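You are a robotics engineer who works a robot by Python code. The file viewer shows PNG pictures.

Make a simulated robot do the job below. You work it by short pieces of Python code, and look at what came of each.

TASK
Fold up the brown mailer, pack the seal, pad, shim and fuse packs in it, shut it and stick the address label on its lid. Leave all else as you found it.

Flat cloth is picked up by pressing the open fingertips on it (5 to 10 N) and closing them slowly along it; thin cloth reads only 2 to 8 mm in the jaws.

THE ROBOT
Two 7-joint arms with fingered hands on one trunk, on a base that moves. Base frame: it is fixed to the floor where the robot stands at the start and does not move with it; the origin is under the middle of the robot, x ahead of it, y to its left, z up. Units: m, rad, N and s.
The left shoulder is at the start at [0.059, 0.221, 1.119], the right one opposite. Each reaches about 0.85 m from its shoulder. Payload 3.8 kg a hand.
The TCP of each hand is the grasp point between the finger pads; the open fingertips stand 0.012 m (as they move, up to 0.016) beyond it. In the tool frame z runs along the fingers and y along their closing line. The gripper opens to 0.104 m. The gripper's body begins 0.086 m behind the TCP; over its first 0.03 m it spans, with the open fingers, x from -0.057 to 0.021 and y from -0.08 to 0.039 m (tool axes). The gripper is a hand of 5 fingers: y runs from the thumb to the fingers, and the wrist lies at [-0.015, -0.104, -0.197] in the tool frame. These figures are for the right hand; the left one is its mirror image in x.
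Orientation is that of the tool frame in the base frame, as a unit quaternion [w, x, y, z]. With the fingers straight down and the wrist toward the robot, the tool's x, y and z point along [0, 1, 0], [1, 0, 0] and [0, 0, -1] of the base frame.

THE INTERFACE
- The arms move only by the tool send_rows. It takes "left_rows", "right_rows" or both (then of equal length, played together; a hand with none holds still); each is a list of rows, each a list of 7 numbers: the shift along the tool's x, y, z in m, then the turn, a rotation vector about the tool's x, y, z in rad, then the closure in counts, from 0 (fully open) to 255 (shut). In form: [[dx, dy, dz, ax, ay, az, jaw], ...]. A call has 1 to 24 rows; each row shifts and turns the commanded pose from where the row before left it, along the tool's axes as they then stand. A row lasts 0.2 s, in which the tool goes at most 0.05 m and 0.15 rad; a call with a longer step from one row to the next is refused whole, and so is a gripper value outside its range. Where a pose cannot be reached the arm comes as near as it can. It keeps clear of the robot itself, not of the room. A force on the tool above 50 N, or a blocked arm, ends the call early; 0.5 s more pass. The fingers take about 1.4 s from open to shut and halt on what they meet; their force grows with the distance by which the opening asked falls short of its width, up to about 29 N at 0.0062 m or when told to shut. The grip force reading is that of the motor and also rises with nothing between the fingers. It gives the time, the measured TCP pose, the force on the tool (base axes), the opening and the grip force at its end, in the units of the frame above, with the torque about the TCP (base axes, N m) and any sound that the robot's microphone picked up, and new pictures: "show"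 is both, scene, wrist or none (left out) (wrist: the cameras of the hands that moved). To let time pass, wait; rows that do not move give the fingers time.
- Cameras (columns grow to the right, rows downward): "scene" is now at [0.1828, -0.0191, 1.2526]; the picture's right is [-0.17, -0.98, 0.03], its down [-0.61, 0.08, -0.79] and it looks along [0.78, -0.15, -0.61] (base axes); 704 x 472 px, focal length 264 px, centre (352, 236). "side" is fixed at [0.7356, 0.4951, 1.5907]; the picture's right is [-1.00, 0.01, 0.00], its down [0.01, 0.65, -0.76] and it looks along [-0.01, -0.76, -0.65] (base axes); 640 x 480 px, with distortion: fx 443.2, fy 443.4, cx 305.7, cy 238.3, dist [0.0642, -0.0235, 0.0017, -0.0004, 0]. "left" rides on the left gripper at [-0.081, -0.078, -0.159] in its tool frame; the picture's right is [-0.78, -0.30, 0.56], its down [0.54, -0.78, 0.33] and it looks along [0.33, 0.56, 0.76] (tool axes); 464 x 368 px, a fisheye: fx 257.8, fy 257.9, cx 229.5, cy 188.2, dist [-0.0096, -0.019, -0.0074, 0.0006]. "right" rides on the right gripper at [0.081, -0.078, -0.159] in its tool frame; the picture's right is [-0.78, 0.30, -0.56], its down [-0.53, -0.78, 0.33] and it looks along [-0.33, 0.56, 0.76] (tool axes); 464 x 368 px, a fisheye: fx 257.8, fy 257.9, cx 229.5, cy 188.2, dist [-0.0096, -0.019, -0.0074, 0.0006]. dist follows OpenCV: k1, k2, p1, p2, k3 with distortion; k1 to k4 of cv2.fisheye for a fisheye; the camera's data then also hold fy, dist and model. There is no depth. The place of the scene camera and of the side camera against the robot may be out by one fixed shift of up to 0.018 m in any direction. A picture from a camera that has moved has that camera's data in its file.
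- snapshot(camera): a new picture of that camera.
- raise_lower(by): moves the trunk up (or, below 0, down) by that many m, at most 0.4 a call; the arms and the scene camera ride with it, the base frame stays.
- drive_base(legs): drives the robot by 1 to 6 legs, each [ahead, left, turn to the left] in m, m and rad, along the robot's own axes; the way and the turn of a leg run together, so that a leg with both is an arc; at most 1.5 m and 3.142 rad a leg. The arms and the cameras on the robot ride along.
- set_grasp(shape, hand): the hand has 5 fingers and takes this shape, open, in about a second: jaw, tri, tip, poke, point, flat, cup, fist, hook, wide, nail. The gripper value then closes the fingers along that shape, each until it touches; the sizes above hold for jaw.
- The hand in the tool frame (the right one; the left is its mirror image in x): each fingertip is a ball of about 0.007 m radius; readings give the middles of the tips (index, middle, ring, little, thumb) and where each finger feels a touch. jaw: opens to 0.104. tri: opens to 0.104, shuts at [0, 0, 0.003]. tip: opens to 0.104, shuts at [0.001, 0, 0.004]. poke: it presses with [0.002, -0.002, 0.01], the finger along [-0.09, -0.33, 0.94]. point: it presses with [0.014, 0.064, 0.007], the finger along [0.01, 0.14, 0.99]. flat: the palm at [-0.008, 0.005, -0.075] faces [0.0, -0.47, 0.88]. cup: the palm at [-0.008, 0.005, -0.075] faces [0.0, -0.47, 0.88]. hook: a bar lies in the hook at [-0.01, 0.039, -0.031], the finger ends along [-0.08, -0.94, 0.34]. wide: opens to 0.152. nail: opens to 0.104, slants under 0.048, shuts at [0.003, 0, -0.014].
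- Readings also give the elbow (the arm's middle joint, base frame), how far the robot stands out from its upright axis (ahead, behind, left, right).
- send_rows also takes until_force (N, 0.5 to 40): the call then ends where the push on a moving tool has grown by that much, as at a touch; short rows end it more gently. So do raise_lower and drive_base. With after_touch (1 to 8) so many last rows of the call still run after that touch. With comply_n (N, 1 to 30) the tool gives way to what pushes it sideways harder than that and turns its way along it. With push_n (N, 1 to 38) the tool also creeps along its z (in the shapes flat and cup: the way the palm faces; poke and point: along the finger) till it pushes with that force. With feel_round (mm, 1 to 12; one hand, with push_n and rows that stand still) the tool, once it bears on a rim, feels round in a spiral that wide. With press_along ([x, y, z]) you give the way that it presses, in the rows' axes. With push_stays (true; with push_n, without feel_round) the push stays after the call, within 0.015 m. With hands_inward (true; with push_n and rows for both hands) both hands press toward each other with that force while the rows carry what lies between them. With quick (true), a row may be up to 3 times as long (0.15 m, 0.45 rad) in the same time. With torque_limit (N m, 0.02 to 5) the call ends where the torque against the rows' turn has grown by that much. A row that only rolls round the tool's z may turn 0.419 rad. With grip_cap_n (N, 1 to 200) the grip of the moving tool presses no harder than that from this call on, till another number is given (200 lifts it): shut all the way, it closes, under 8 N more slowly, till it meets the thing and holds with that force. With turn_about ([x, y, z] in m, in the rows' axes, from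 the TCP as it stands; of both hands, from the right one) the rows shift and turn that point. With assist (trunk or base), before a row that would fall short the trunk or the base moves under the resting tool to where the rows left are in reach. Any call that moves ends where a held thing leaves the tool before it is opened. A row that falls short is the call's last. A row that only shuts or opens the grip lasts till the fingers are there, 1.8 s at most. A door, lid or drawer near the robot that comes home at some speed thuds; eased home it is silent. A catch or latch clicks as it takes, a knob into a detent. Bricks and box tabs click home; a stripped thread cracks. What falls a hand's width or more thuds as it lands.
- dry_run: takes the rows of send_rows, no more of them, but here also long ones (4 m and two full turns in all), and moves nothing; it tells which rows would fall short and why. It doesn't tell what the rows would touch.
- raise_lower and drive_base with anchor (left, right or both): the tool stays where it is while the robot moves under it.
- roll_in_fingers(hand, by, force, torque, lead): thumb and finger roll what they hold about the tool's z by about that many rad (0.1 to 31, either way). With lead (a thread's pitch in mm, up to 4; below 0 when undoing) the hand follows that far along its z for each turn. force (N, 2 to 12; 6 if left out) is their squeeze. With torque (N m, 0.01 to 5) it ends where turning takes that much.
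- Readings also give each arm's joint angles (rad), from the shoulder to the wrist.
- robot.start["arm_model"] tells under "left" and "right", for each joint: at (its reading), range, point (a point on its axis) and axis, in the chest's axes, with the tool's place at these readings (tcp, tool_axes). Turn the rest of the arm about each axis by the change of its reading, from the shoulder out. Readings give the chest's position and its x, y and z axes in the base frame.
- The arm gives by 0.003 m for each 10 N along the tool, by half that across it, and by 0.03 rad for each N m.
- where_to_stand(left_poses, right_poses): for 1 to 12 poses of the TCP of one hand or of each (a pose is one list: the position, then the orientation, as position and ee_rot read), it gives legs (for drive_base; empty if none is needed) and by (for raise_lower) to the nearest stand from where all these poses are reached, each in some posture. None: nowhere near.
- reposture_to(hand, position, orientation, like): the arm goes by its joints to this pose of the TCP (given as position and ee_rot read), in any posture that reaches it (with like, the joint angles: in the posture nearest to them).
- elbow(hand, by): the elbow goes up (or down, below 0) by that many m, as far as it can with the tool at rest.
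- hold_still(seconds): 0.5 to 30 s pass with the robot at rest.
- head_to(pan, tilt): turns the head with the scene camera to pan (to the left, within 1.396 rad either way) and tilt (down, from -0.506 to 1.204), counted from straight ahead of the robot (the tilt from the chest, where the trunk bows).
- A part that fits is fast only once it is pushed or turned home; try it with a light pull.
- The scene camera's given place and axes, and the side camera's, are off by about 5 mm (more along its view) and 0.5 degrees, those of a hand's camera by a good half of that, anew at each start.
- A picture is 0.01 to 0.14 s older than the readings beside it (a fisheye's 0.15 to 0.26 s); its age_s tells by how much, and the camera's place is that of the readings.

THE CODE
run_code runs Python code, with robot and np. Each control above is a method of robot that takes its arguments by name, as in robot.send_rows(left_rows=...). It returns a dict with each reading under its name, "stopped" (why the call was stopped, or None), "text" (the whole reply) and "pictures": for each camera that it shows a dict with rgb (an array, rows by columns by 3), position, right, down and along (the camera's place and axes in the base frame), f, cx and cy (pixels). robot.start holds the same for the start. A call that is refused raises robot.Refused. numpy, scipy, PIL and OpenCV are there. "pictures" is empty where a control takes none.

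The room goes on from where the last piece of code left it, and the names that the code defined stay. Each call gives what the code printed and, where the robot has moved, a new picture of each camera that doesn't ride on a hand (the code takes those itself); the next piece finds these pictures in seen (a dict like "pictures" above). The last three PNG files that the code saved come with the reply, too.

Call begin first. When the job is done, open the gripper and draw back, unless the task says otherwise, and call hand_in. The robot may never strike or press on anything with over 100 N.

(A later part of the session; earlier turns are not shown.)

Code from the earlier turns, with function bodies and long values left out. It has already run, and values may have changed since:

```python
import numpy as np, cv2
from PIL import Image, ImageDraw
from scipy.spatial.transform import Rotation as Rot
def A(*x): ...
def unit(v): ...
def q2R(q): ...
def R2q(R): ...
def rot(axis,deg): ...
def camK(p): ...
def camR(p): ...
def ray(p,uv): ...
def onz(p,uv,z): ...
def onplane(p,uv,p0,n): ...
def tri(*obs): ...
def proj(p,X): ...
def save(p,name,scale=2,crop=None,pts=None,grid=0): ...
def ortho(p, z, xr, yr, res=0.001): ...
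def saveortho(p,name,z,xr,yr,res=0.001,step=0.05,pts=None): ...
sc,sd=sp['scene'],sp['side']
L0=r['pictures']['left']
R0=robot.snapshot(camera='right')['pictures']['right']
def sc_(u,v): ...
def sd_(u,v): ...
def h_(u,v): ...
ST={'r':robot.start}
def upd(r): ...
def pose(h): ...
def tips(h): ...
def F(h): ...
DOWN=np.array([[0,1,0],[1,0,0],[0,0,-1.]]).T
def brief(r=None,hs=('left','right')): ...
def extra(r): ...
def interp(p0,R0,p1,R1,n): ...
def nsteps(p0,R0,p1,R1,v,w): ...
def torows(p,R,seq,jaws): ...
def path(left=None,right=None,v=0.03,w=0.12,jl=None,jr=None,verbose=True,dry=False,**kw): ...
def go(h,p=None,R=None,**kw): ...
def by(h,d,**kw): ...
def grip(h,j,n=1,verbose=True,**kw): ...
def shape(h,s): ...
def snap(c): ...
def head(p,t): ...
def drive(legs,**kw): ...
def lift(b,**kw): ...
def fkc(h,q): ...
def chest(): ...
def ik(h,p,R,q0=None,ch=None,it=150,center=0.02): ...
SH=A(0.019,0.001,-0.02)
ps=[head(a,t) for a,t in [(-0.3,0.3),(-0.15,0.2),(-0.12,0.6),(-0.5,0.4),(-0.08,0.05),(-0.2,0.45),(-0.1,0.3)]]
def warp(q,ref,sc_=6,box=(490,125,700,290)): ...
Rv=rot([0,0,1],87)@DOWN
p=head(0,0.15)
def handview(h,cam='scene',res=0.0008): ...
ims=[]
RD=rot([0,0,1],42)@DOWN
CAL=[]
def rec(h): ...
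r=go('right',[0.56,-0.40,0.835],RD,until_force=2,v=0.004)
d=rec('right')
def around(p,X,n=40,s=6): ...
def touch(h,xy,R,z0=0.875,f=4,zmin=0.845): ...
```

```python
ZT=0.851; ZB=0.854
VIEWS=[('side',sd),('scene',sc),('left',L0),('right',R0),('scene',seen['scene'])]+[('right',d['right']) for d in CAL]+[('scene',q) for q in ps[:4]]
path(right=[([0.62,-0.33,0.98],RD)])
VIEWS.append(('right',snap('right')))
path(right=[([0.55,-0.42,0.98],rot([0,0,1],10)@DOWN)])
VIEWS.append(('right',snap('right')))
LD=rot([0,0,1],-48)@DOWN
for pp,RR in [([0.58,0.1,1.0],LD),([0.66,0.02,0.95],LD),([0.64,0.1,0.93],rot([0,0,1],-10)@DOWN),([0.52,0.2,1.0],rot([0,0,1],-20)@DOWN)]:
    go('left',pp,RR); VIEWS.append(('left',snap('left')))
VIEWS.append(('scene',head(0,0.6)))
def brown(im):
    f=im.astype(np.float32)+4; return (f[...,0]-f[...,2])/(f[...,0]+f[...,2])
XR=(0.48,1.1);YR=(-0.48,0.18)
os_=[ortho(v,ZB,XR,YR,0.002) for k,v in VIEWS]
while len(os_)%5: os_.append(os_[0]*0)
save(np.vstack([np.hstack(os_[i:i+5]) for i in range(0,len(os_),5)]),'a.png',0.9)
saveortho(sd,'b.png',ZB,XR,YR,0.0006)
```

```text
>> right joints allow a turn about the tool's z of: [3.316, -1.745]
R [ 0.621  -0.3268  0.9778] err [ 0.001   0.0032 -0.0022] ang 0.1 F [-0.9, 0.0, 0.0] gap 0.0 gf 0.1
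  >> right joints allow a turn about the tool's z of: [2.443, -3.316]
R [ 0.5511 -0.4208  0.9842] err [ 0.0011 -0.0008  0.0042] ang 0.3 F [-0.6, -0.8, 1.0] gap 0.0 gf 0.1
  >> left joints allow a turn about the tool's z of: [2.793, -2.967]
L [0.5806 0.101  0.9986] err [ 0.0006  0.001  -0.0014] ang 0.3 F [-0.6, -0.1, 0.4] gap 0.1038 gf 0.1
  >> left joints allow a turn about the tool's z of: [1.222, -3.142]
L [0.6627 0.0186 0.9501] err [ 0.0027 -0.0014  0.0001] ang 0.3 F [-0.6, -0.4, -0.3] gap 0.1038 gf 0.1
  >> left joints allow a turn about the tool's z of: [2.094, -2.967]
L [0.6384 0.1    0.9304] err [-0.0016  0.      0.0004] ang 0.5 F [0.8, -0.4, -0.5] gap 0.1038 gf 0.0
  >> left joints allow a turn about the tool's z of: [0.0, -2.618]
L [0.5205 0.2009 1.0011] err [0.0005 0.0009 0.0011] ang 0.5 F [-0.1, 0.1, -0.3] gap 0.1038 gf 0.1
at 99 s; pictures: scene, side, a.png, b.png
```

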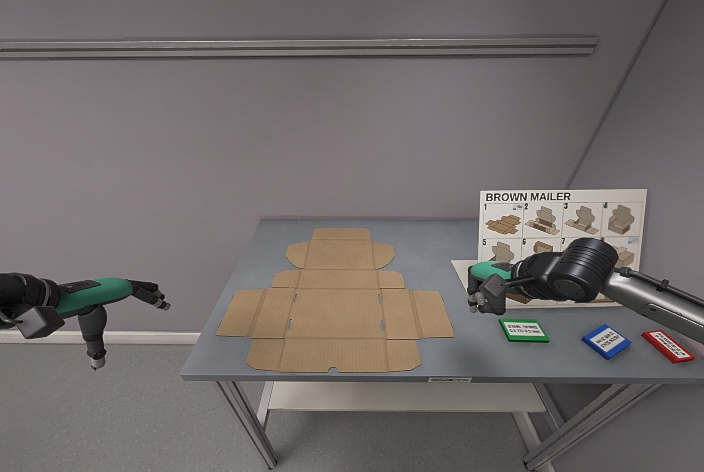

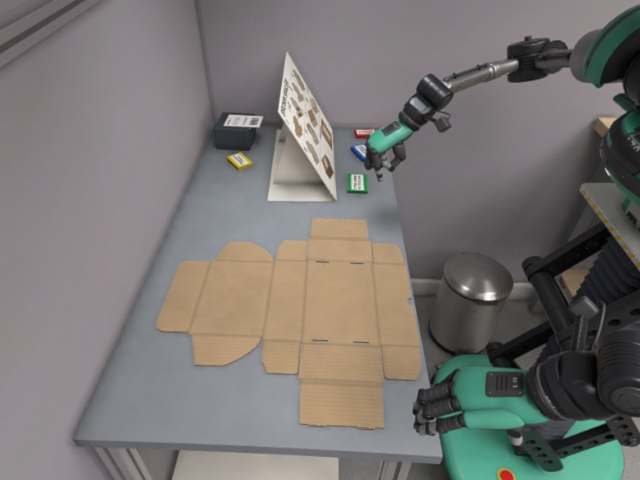

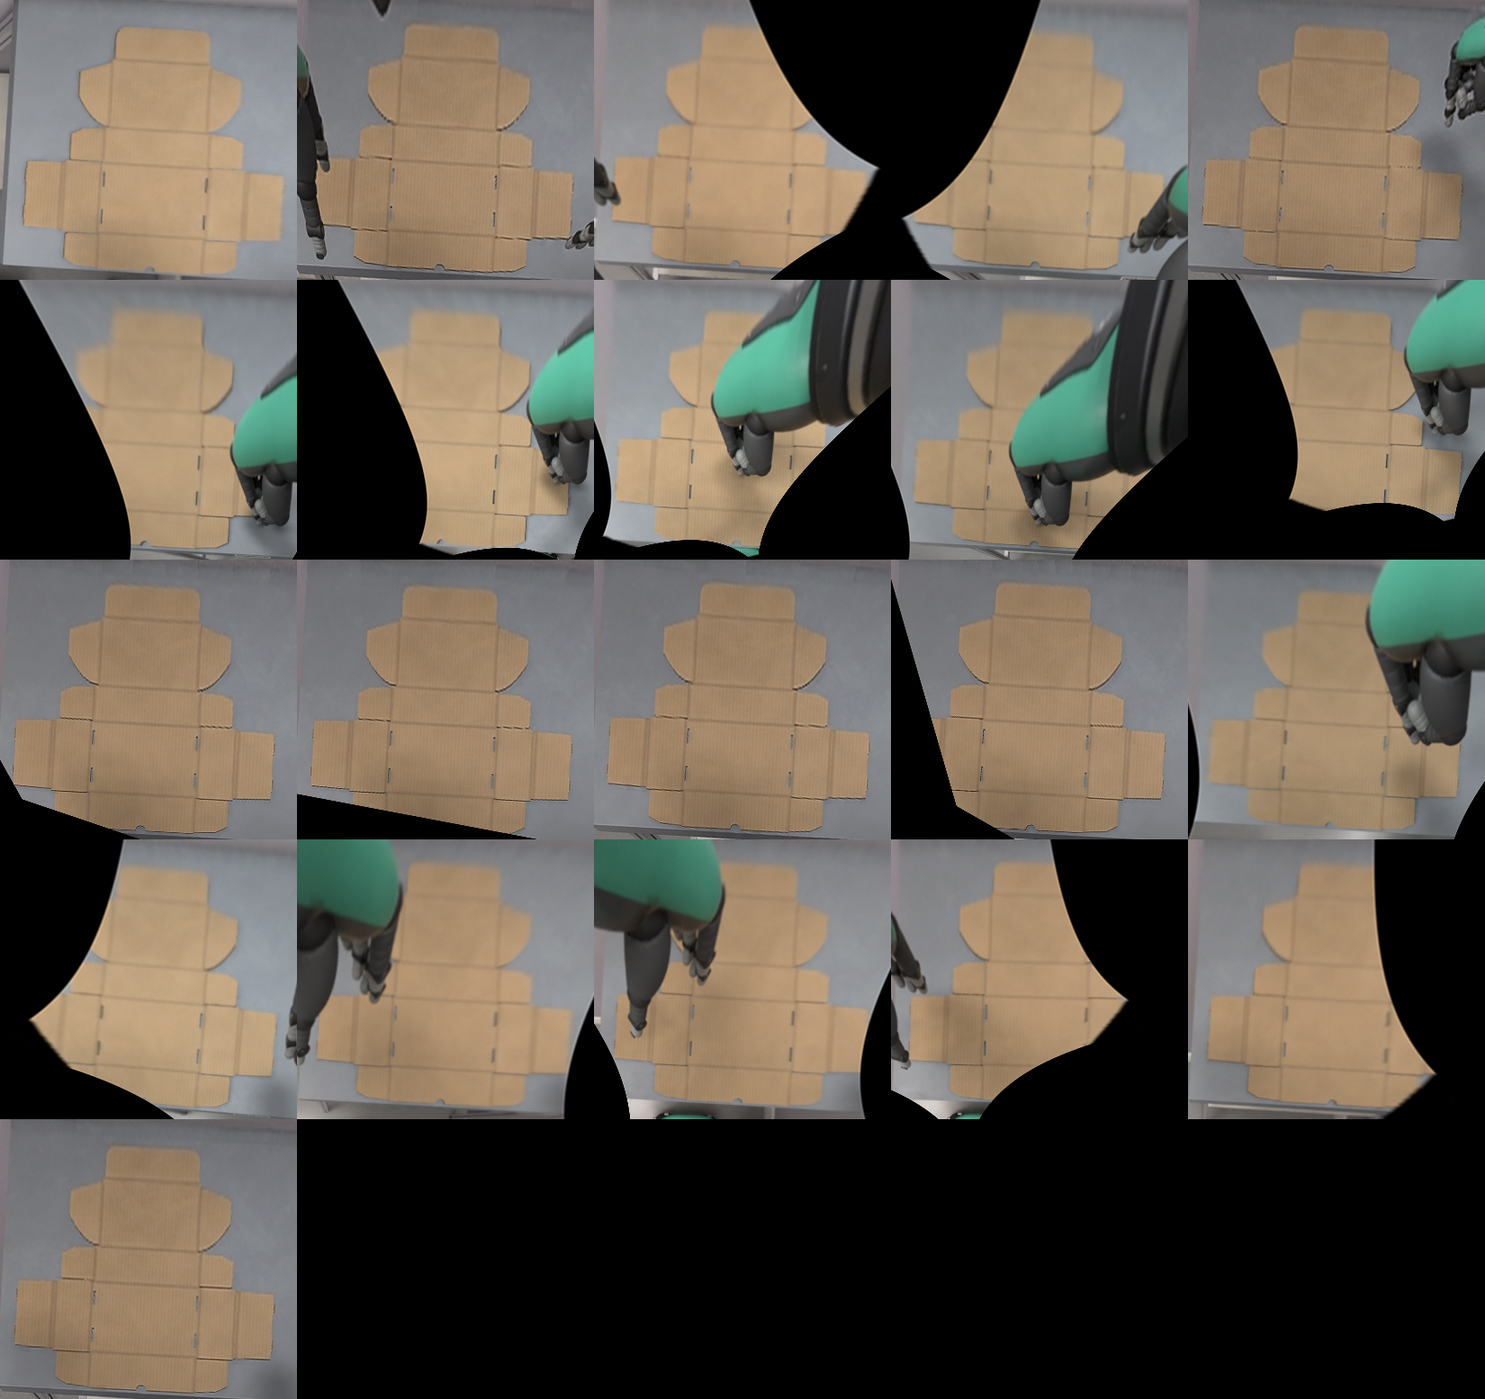

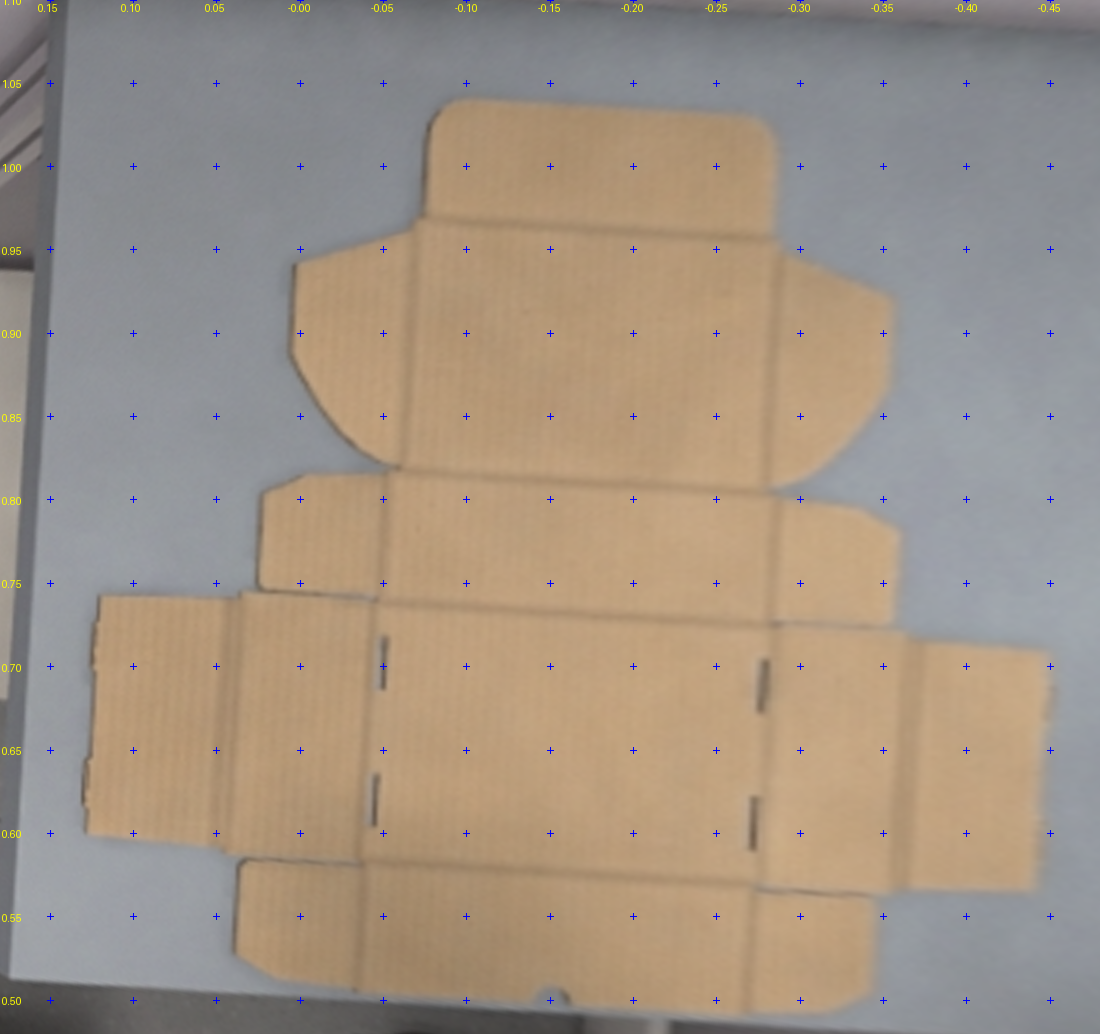

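```python
from scipy.optimize import least_squares
res=0.001
def px2(u,v): return (1.1-v*0.0006,0.18-u*0.0006)
feats=[px2(*x) for x in [(385,662),(375,800),(763,686),(754,824),(440,110),(765,125),(295,265),(893,300),(405,465),(775,490),(275,487),(885,520),(100,597),(86,832),(1048,652),(1036,888),(236,857),(878,892),(245,962),(862,1000),(250,590),(900,630),(420,222),(780,245)]]
XR=(0.45,1.12);YR=(-0.52,0.2)
def ch(im):
    b=np.clip((brown(im)+0.0)/0.2,0,1); return cv2.GaussianBlur(b,(0,0),1.5)
OS=[ortho(v,ZB,XR,YR,res) for k,v in VIEWS]
ref=ch(OS[0]); obs=[]
for vi,(k,v) in enumerate(VIEWS):
    c=ch(OS[vi]); dark=(OS[vi].max(2)<70)|((OS[vi][...,1].astype(int)-OS[vi][...,0])>25)
    for fi,(x,y) in enumerate(feats):
        r0=int(round((XR[1]-x)/res)); c0=int(round((YR[1]-y)/res)); n=24; m_=24
        if r0+n+m_>=c.shape[0] or c0-n-m_<0 or c0+n+m_>=c.shape[1] or r0-n-m_<0: continue
        S=cv2.matchTemplate(c[r0-n-m_:r0+n+m_+1,c0-n-m_:c0+n+m_+1],ref[r0-n:r0+n+1,c0-n:c0+n+1],cv2.TM_CCOEFF_NORMED)
        i,j=np.unravel_index(S.argmax(),S.shape)
        if S[i,j]<(0.8 if fi<4 else 0.93) or min(i,j)<1 or max(i,j)>2*m_-1: continue
        rr,cc=r0+i-m_,c0+j-m_
        if dark[rr-n:rr+n,cc-n:cc+n].mean()>0.03: continue
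        di=0.5*(S[i-1,j]-S[i+1,j])/(S[i-1,j]-2*S[i,j]+S[i+1,j]); dj=0.5*(S[i,j-1]-S[i,j+1])/(S[i,j-1]-2*S[i,j]+S[i,j+1])
        obs.append((vi,fi,proj(v,[XR[1]-(rr+di)*res,YR[1]-(cc+dj)*res,ZB])[0]))
print(len(obs),np.bincount([o[0] for o in obs]))
names=['scene','side','left','right']
def corr(p,k,C):
    q=dict(p); R=camR(p); c=C[k]
    q['position']=A(p['position'])+R.T@c[:3]+(C['sh'] if k in('scene','side') else 0)
    R2=Rot.from_rotvec(c[3:]).as_matrix()@R
    q['right'],q['down'],q['along']=R2; return q
def unpack(x): 
    C={k:x[6*i:6*i+6] for i,k in enumerate(names)}; C['sh']=x[24:27]; return C,np.c_[x[27:].reshape(-1,2),np.full(len(feats),ZB)]
byv={}
for vi,fi,uv in obs: byv.setdefault(vi,[]).append((fi,uv))
def resid(x):
    C,P=unpack(x); out=[]
    for vi,l in byv.items():
        k,v=VIEWS[vi]; out.append((proj(corr(v,k,C),P[[f for f,_ in l]])-A([u for _,u in l])).ravel()/0.5)
    for k in names:
        s=1 if k in('scene','side') else 0.6
        out.append(C[k][:3]/(0.004*s)); out.append(C[k][3:]/(0.007*s))
    out.append(C['sh']/0.012)
    return np.concatenate(out)
sol=least_squares(resid,np.r_[np.zeros(27),np.ravel(feats)],loss='soft_l1',x_scale=0.01)
CC,PF=unpack(sol.x); print(CC, np.median(np.abs(sol.fun)), np.sqrt(np.mean(sol.fun**2))); print(PF[:4])
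_snap=snap
def snap(c): return corr(robot.snapshot(camera=c)['pictures'][c],c,CC)
def head(p,t): return corr(upd(robot.head_to(pan=p,tilt=t))['pictures']['scene'],'scene',CC)
save(np.vstack([np.hstack([around(corr(d[c],c,CC),d['tips'][0],n=25,s=6) for d in CAL]) for c in('scene','side','right')]),'a.png',1)
saveortho(corr(sd,'side',CC),'b.png',ZB,(0.48,1.1),(-0.48,0.18),0.0006)
```

```text
330 [24 20 16 14 23 11 10 10 13  8 20 21 23 13 15 15 17 15  6 13 23]
{'scene': array([-0.0015,  0.0027,  0.0042, -0.0033, -0.0067,  0.0021]), 'side': array([ 0.0042, -0.0017, -0.0015,  0.0081, -0.0003,  0.003 ]), 'left': array([ 0.0059,  0.0001, -0.0059,  0.0012,  0.0011,  0.002 ]), 'right': array([-0.0004,  0.0013, -0.0065,  0.0008, -0.0037,  0.0018]), 'sh': array([ 0.0104, -0.003 , -0.0064])} 0.3723571261301686 1.6434558061722286
[[ 0.7088 -0.0419  0.854 ]
 [ 0.627  -0.0367  0.854 ]
 [ 0.6922 -0.2647  0.854 ]
 [ 0.6127 -0.2608  0.854 ]]
at 99 s; pictures: a.png, b.png
```

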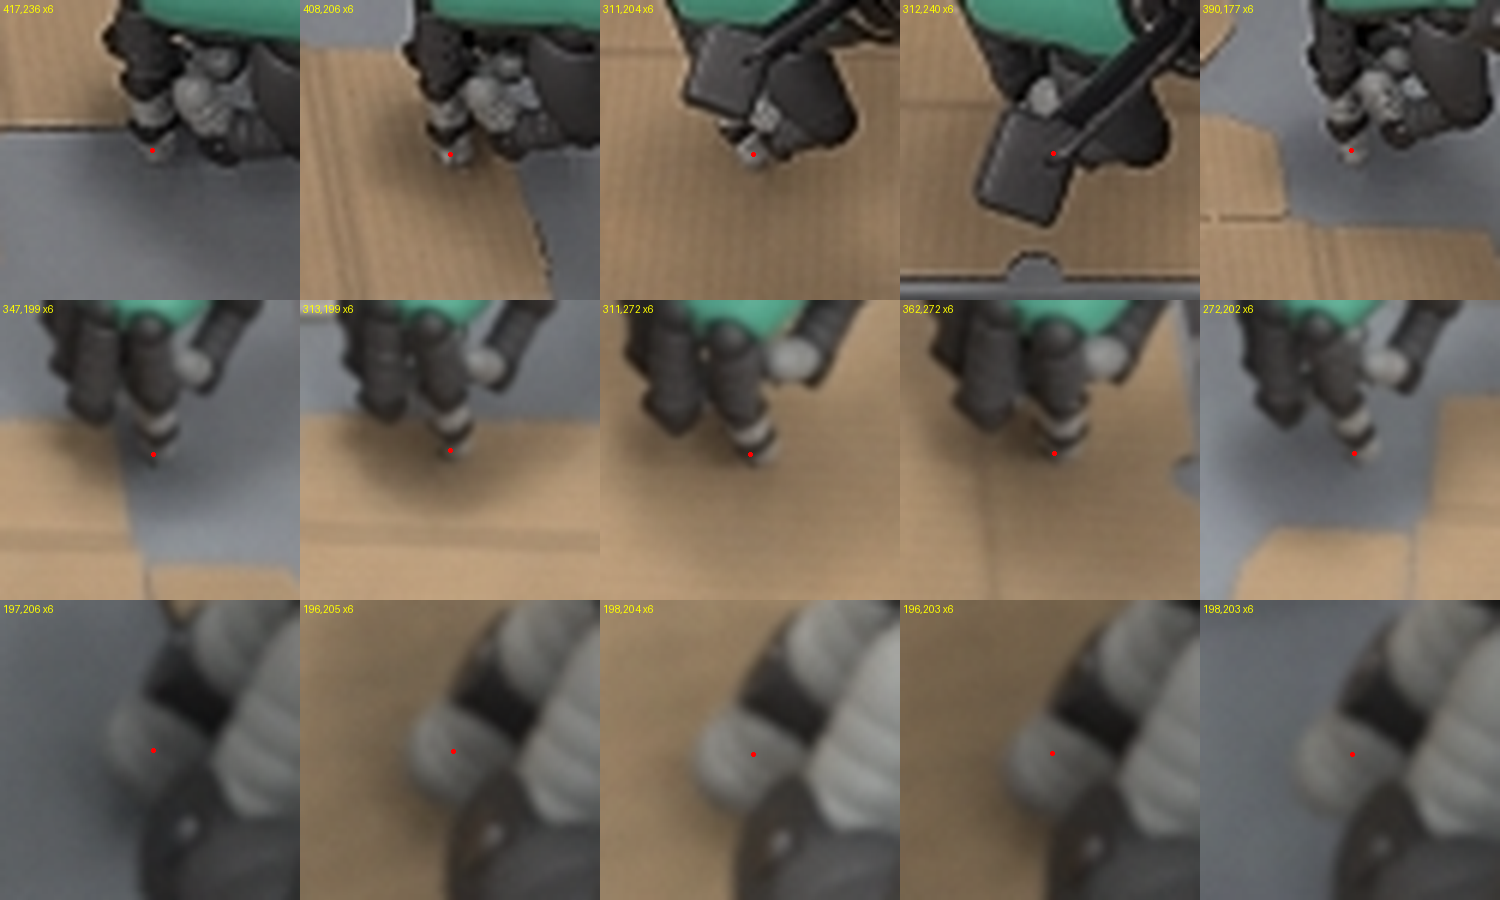

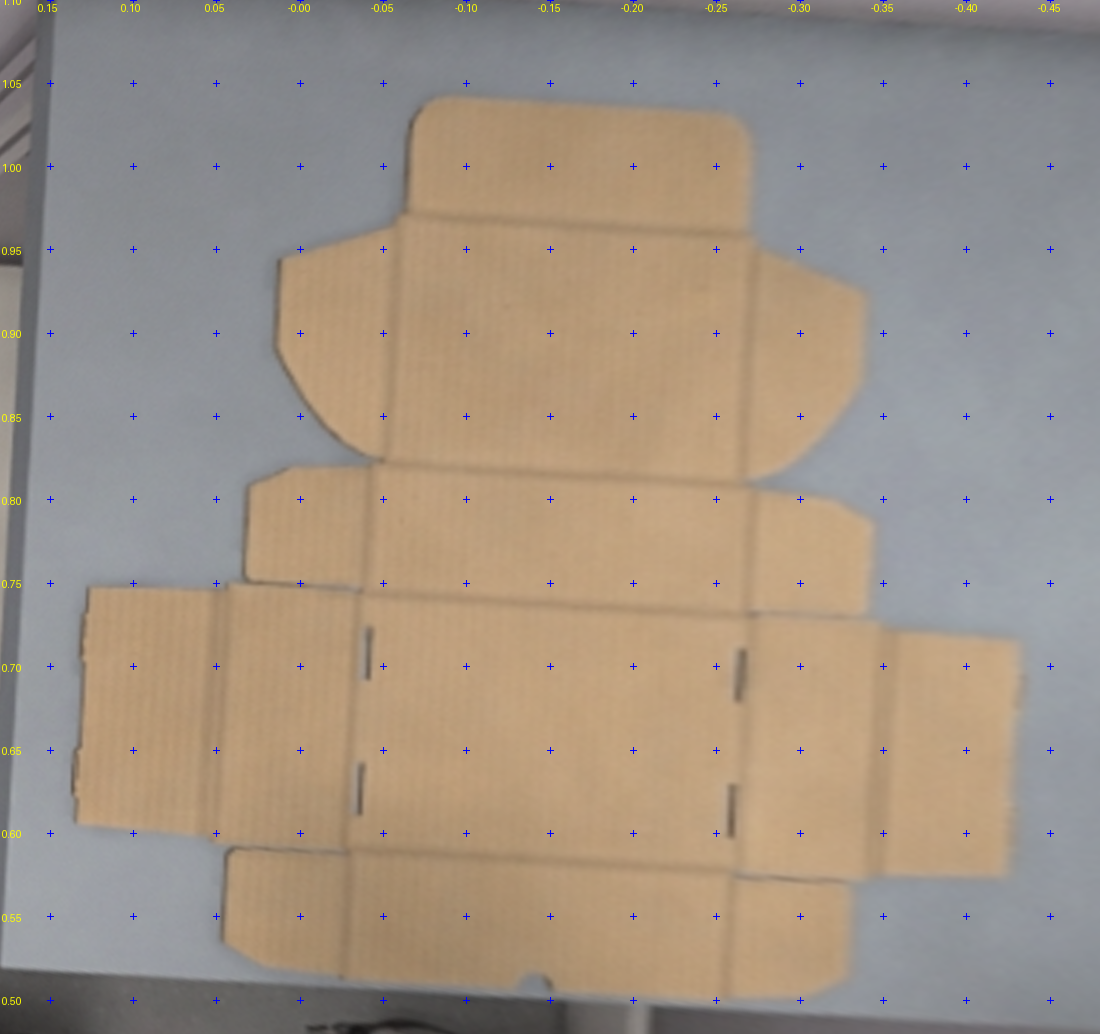

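```python
src3=r'''
a_,b_=0.0775,0.1185   # half depth (u), half width (v)
H_=0.078
BOX=dict(x=0.660,y=-0.1505,yaw=-3.2,F=0,B=0,LID=0,TUCK=0,WL=0,WR=0,eFL=0,eFR=0,eBL=0,eBR=0,SL=0,SR=0,TL=0,TR=0,IL=0,IR=0,pitch=0,roll=0,z=0)
def T4(R=np.eye(3),t=(0,0,0)):
    M=np.eye(4);M[:3,:3]=R;M[:3,3]=t;return M
def hinge(p,ax,deg):
    R=rot(ax,deg); p=A(p[0],p[1],0); return T4(R,p-R@p)
def boxT(B=None):
    B=B or BOX
    return T4(rot([0,0,1],B['yaw'])@rot([0,1,0],B['pitch'])@rot([1,0,0],B['roll']),(B['x'],B['y'],ZT+0.0015+B['z']))
def panels(B=None):
    B=B or BOX; T0=boxT(B); P={}
    P['base']=(T0,[(-a_,-b_),(a_,-b_),(a_,b_),(-a_,b_)])
    w=0.1155
    TF=T0@hinge((-a_,0),(0,1,0),B['F']); e=-a_-0.0765
    P['F']=(TF,[(-a_,-w),(-a_,w),(e,w),(e,0.011),(e+0.008,0.007),(e+0.011,0),(e+0.008,-0.007),(e,-0.011),(e,-w)])
    TB=T0@hinge((a_,0),(0,-1,0),B['B']); u1=a_+H_
    P['B']=(TB,[(a_,-w),(u1,-w),(u1,w),(a_,w)])
    TL=TB@hinge((u1,0),(0,-1,0),B['LID']); u2=u1+0.150; wl=0.107
    P['LID']=(TL,[(u1,-wl),(u2,-wl),(u2,wl),(u1,wl)])
    TT=TL@hinge((u2,0),(0,-1,0),B['TUCK']); wt=0.102; u3=u2+0.072
    P['TUCK']=(TT,[(u2,-wt),(u3-0.02,-wt),(u3-0.006,-wt+0.006),(u3,-wt+0.02),(u3,wt-0.02),(u3-0.006,wt-0.006),(u3-0.02,wt),(u2,wt)])
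    for s,n in((1,'L'),(-1,'R')):
        P['W'+n]=(TL@hinge((0,s*wl),(s,0,0),B['W'+n]),[(u1+0.002,s*wl),(u1+0.008,s*(wl+0.02)),(u1+0.03,s*(wl+0.047)),(u1+0.066,s*(wl+0.069)),(u2-0.03,s*(wl+0.069)),(u2-0.006,s*wl)])
        for TW,d,m in((TF,-1,'F'),(TB,1,'B')):
            P['e'+m+n]=(TW@hinge((0,s*w),(s,0,0),B['e'+m+n]),[(d*(a_+0.002),s*w),(d*(a_+0.002),s*(w+0.073)),(d*(a_+0.06),s*(w+0.073)),(d*(a_+0.073),s*(w+0.05)),(d*(a_+0.075),s*w)])
        TS=T0@hinge((0,s*b_),(s,0,0),B['S'+n]); v1=b_+0.077
        P['S'+n]=(TS,[(-a_,s*b_),(a_,s*b_),(a_,s*v1),(-a_,s*v1)])
        T2=TS@hinge((0,s*v1),(s,0,0),B['T'+n]); v2=v1+0.008
        P['T'+n]=(T2,[(-0.074,s*v1),(0.074,s*v1),(0.074,s*v2),(-0.074,s*v2)])
        T3=T2@hinge((0,s*v2),(s,0,0),B['I'+n]); v3=v2+0.0755
        P['I'+n]=(T3,[(-0.074,s*v2),(0.074,s*v2),(0.071,s*v3),(0.055,s*v3),(0.053,s*(v3+0.003)),(0.027,s*(v3+0.003)),(0.025,s*v3),(-0.025,s*v3),(-0.027,s*(v3+0.003)),(-0.053,s*(v3+0.003)),(-0.055,s*v3),(-0.071,s*v3)])
        for d in(1,-1): P['slot%d%s'%(d,n)]=(T0,[(d*0.025,s*0.1105),(d*0.056,s*0.1105),(d*0.056,s*0.1145),(d*0.025,s*0.1145)])
    return P
def pp(name,u,v,n=0,B=None):
    return (panels(B)[name][0]@A(u,v,n,1))[:3]
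def bw(u,v,z,B=None):
    B=B or BOX; return A(B['x'],B['y'],ZT)+rot([0,0,1],B['yaw'])@A(u,v,z)
def wb(p,B=None):
    B=B or BOX; return (A(p)-A(B['x'],B['y'],ZT))@rot([0,0,1],B['yaw'])
def RB(B=None): return rot([0,0,1],(B or BOX)['yaw'])
def polys(B=None): return {k:np.array([(T@A(u,v,0,1))[:3] for u,v in pl]) for k,(T,pl) in panels(B).items()}
def view(p,crop=None,scale=3,B=None,model=True,pts=None,size=None,gam=1.0,grid=20):
    if crop is None:
        uv=proj(p,np.vstack(list(polys(B).values()))); h,w=p['rgb'].shape[:2]
        crop=(max(0,int(uv[:,0].min())-25),max(0,int(uv[:,1].min())-25),min(w,int(uv[:,0].max())+25),min(h,int(uv[:,1].max())+25))
    if size: scale=min(size[0]/(crop[2]-crop[0]),size[1]/(crop[3]-crop[1]))
    rgb=p['rgb'] if gam==1 else np.clip(255*(p['rgb']/255.)**gam,0,255).astype(np.uint8)
    im=Image.fromarray(rgb).crop(crop); w,h=im.size; im=im.resize((int(w*scale),int(h*scale)),Image.LANCZOS); d=ImageDraw.Draw(im)
    f=lambda X:[((u+.5-crop[0])*scale,(v+.5-crop[1])*scale) for u,v in proj(p,X)]
    if model:
        for k,X in polys(B).items():
            X=np.vstack([X,X[:1]]); Y=np.vstack([np.linspace(X[i],X[i+1],5) for i in range(len(X)-1)])
            d.line(f(Y),fill=(0,255,255),width=1)
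    if pts is not None:
        for u,v in f(pts): d.ellipse([u-2,v-2,u+2,v+2],fill=(255,0,0))
    if grid:
        for u in range((crop[0]//grid+1)*grid,crop[2],grid):
            U=(u+.5-crop[0])*scale; d.line([U,0,U,6],fill=(255,255,0)); d.text((U+2,5),str(u),fill=(255,255,0))
        for v in range((crop[1]//grid+1)*grid,crop[3],grid):
            V=(v+.5-crop[1])*scale; d.line([0,V,6,V],fill=(255,255,0)); d.text((8,V-5),str(v),fill=(255,255,0))
    return np.array(im)
def hcat(ims):
    h=max(i.shape[0] for i in ims); return np.hstack([np.pad(i,((0,h-i.shape[0]),(0,4),(0,0))) for i in ims])
def vcat(ims):
    w=max(i.shape[1] for i in ims); return np.vstack([np.pad(i,((0,4),(0,w-i.shape[1]),(0,0))) for i in ims])
PIC={}
def look(model=True,hands=(),pts=None):
    for c in ('scene','side')+tuple(hands): PIC[c]=snap(c)
    Image.fromarray(hcat([view(PIC[c],model=model,size=(780,700),pts=pts) for c in('scene','side')])).save('a.png')
    if hands: Image.fromarray(hcat([view(PIC[c],crop=(0,0,464,368),scale=1.7,model=model,pts=pts,grid=50) for c in hands])).save('b.png')
'''
open('lib3.py','w').write(src3); exec(src3)
look()
s1=PIC['scene']; s2=PIC['side']
print(tri((s1,(270,410)),(s2,(338,458))))
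print(tri((s1,(270,410)),(corr(sc,'scene',CC),(278,372))), tri((s1,(270,410)),(corr(p0,'scene',CC),(240,420))) if 'p0' in dir() else '')
for z in (0.2,0.3,0.4,0.5): print(z,onz(s1,(270,410),z),onz(corr(sc,'scene',CC),(278,372),z),onz(s2,(338,458),z))
print(onz(s1,(272,469),0),onz(corr(sc,'scene',CC),(283,438),0))
print([onz(s2,(434,385),z) for z in (0.15,0.25,0.3)])
```

```text
(array([0.6246, 0.0494, 0.4774]), [0.041, 0.041])
(array([0.6581, 0.117 , 0.309 ]), [0.0054, 0.0054]) 
0.2 [0.6963 0.1399 0.2   ] [0.717  0.1377 0.2   ] [ 0.6361 -0.0937  0.2   ]
0.3 [0.6575 0.1149 0.3   ] [0.6669 0.1224 0.3   ] [ 0.6437 -0.0515  0.3   ]
0.4 [0.6186 0.0899 0.4   ] [0.6168 0.1072 0.4   ] [ 0.6513 -0.0092  0.4   ]
0.5 [0.5798 0.0649 0.5   ] [0.5667 0.092  0.5   ] [0.659 0.033 0.5  ]
[0.5563 0.1398 0.    ] [0.5605 0.1387 0.    ]
[array([ 0.2756, -0.362 ,  0.15  ]), array([ 0.308 , -0.3026,  0.25  ]), array([ 0.3243, -0.2728,  0.3   ])]
at 99 s; pictures: a.png
```

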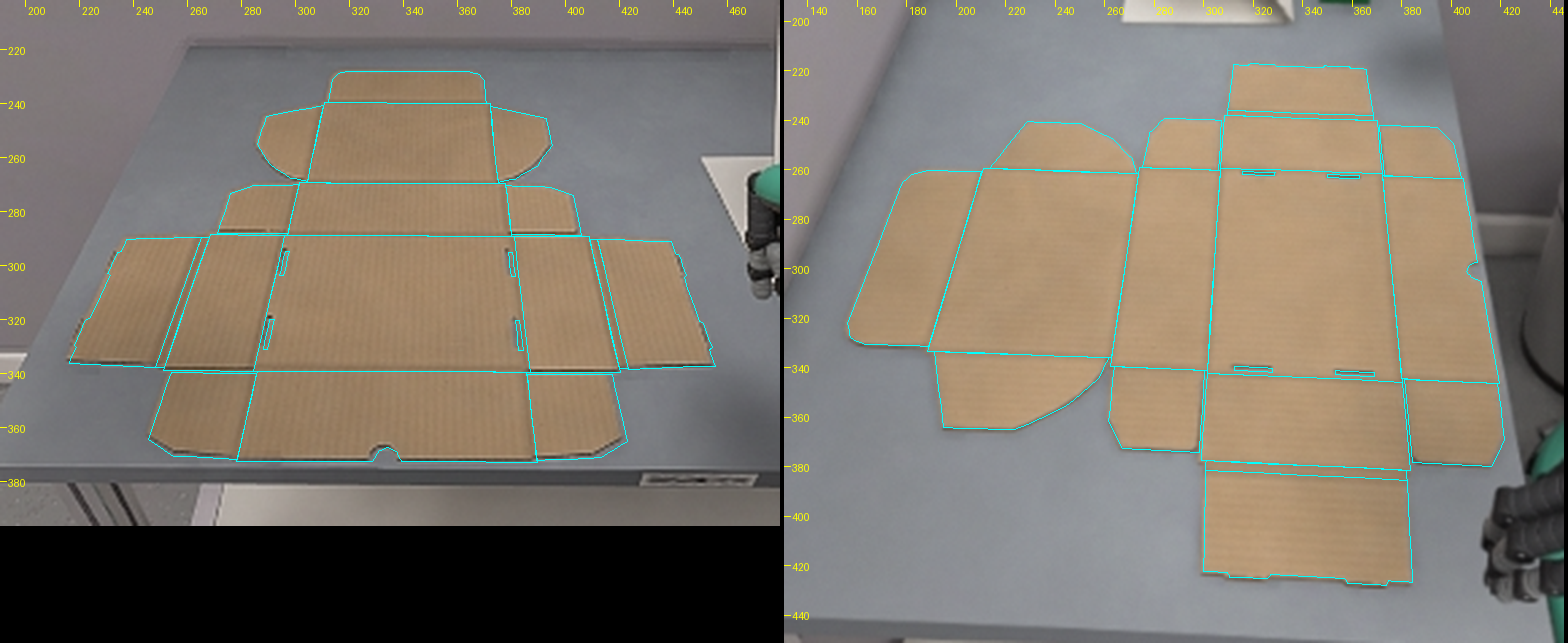

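```python
def Rh(yaw=0,pitch=0,roll=0):
    """box-aligned tool pose. yaw: about z. pitch>0: fingers swing forward (wrist drops). roll: about the tool's y heading"""
    return RB()@rot([0,0,1],yaw)@rot([1,0,0],roll)@rot([0,1,0],-pitch)@DOWN
def tcp_for(h,X,R,i=0,off=None):
    t=A(ST['r'][h+'_fingertips'][i]) if off is None else A(off); return A(X)-R@t
path(left=[([0.48,0.12,1.0],Rh(-45))],right=[([0.46,-0.36,0.98],Rh(30))])
drive([[0.11,0,0]])
shape('left','poke')
head(0,0.85)
for yaw in (-90,-70,-50):
    print(yaw,ik('left',bw(0.03,0.0,0.012),Rh(yaw))[:4])
for yaw in (0,20,40):
    print(yaw,ik('right',bw(-0.16,-0.04,0.0),Rh(yaw,20))[:4])
go('left',bw(0.05,0.0,0.04),Rh(-70))
look(hands=('left','right'))
```

```text
>> left joints allow a turn about the tool's z of: [3.142, -0.175]
  >> right joints allow a turn about the tool's z of: [1.222, -3.665]
L [0.4781 0.1203 1.0002] err [-0.0019  0.0003  0.0002] ang 0.4 F [0.0, 0.1, -0.1] gap 0.1038 gf 0.1
R [ 0.4575 -0.3615  0.9754] err [-0.0025 -0.0015 -0.0046] ang 0.2 F [0.3, -0.2, 0.6] gap 0.0 gf 0.0
base [0.2052, -0.1612, -0.048] [0.448, 0.353, 0.582, 0.573]
-90 (array([ 0.8381,  0.422 , -1.0198,  1.2615,  1.4219, -1.1403, -1.0504]), np.float64(1.4354395780030595e-06), np.float64(0.0006189539449652014), np.float64(0.8234536655268834))
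-70 (array([ 0.7484,  0.4973, -0.9974,  1.4517,  1.1864, -0.9861, -0.5908]), np.float64(6.325415797957191e-07), np.float64(0.00028625886430852455), np.float64(0.8987123918298165))
-50 (array([ 0.6819,  0.5296, -0.9992,  1.5934,  0.8505, -0.9316, -0.0606]), np.float64(5.034445936234096e-07), np.float64(0.00019135184255027223), np.float64(0.919841075335738))
0 (array([-0.1706,  0.4172, -1.0461,  2.1083, -0.8914, -1.2281,  1.2347]), np.float64(1.6336803544773815e-08), np.float64(2.505486411080561e-06), np.float64(0.4049236364066373))
20 (array([-0.0497,  0.6607, -1.0825,  2.1948, -0.6381, -0.967 ,  1.1211]), np.float64(2.4300187563346803e-08), np.float64(3.940200423567271e-06), np.float64(0.3184453161541634))
40 (array([ 0.0303,  0.8185, -1.0383,  2.2054, -0.287 , -0.6346,  0.8263]), np.float64(9.259327954951049e-06), np.float64(0.0003962310960550034), np.float64(0.30789957391115363))
  >> left joints allow a turn about the tool's z of: [1.222, -2.793]
L [ 0.7095 -0.1526  0.8907] err [-0.0004  0.0007 -0.0003] ang 0.4 F [0.1, 0.3, -0.5] gap 0.0 gf 0.0
at 108 s; pictures: scene, side, a.png, b.png
```

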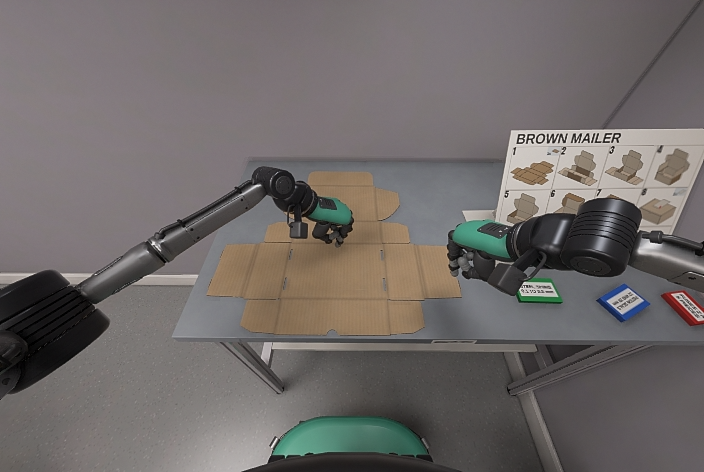

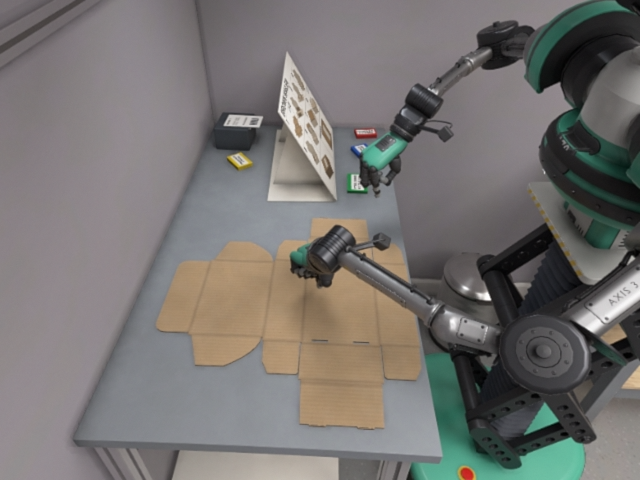

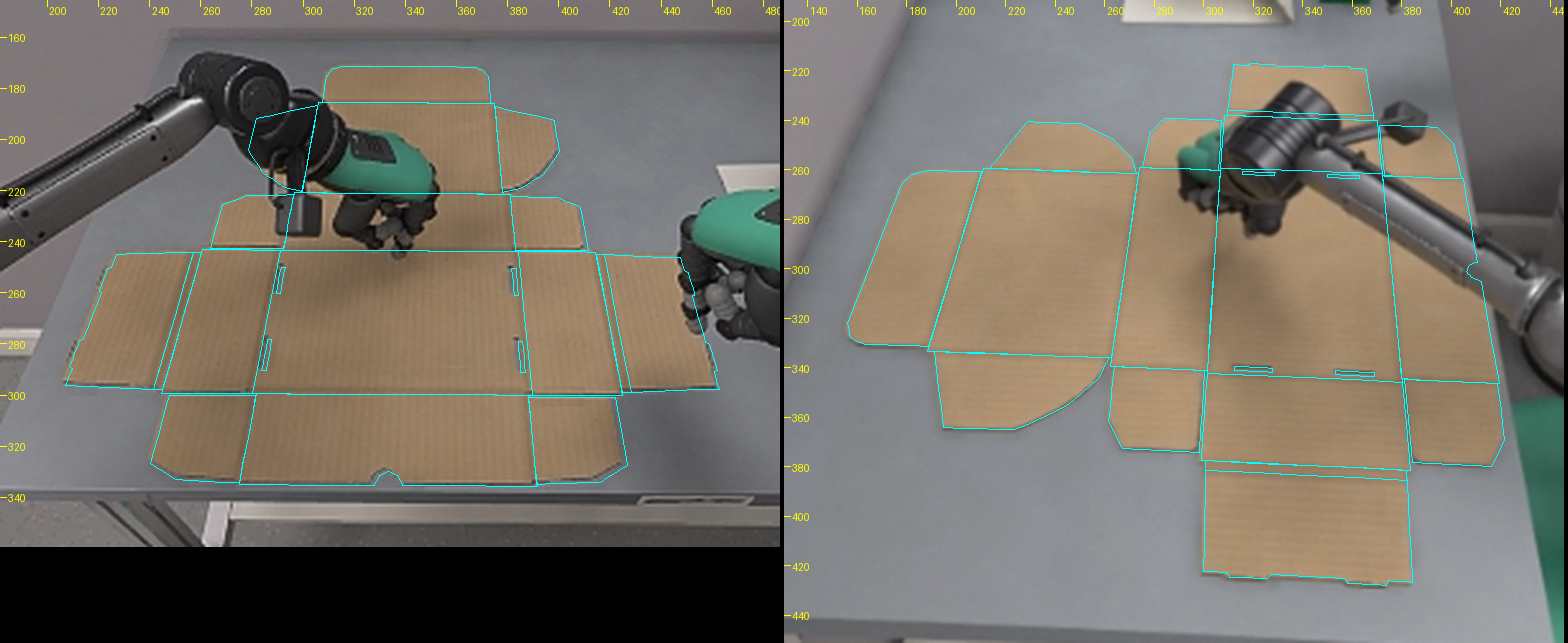

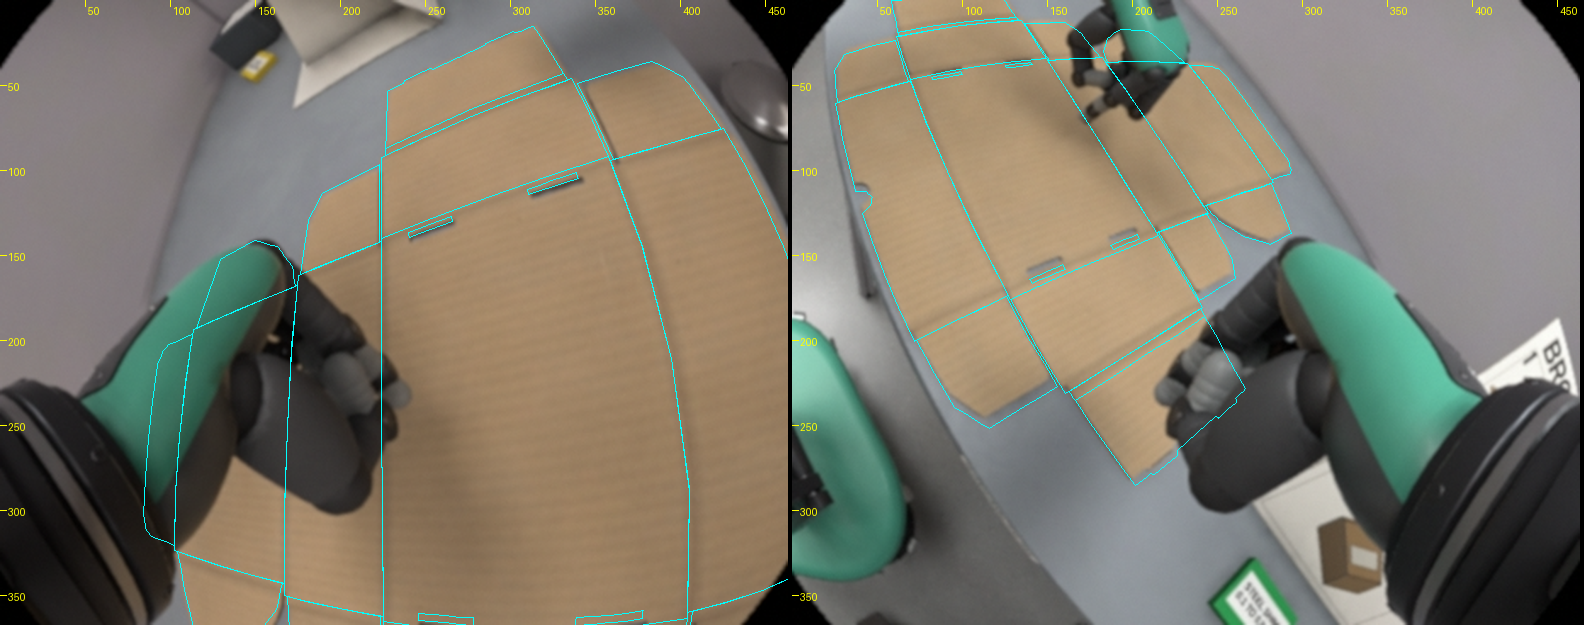

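```python
go('left',bw(0.03,0.0,0.02),Rh(-70),verbose=False)
go('left',bw(0.03,0.0,0.004),Rh(-70),until_force=3,v=0.002)
p0=pose('left')[0]
r=by('left',RB()@A(-0.025,0,0),v=0.003,push_n=4,press_along=[0,0,1])
print(pose('left')[0]-p0)
BOX['x']-=0.025; BOX['y']+=0.0014
look(hands=('left','right'))
```

```text
>> left joints allow a turn about the tool's z of: [1.222, -2.967]
  >> stopped in row 7 (left hand): the force on the tool changed by as much as was asked; the commanded pose now lies on the row's line, as far along as the tool got
L [ 0.6906 -0.1527  0.8628] err [ 0.0006 -0.0005  0.0078] ang 0.3 F [0.9, 0.1, 0.3] gap 0.0 gf 0.1
  >> left_touch: [[-0.005, 0.0033, 0.0101], -, -, -, -]
  >> left joints allow a turn about the tool's z of: [1.92, -2.618]
L [ 0.6671 -0.1502  0.8635] err [0.0015 0.0011 0.0007] ang 0.1 F [1.3, 0.8, 3.7] gap 0.0 gf 0.0
[-0.0235  0.0025  0.0007]
at 113 s; pictures: scene, side, a.png, b.png
```

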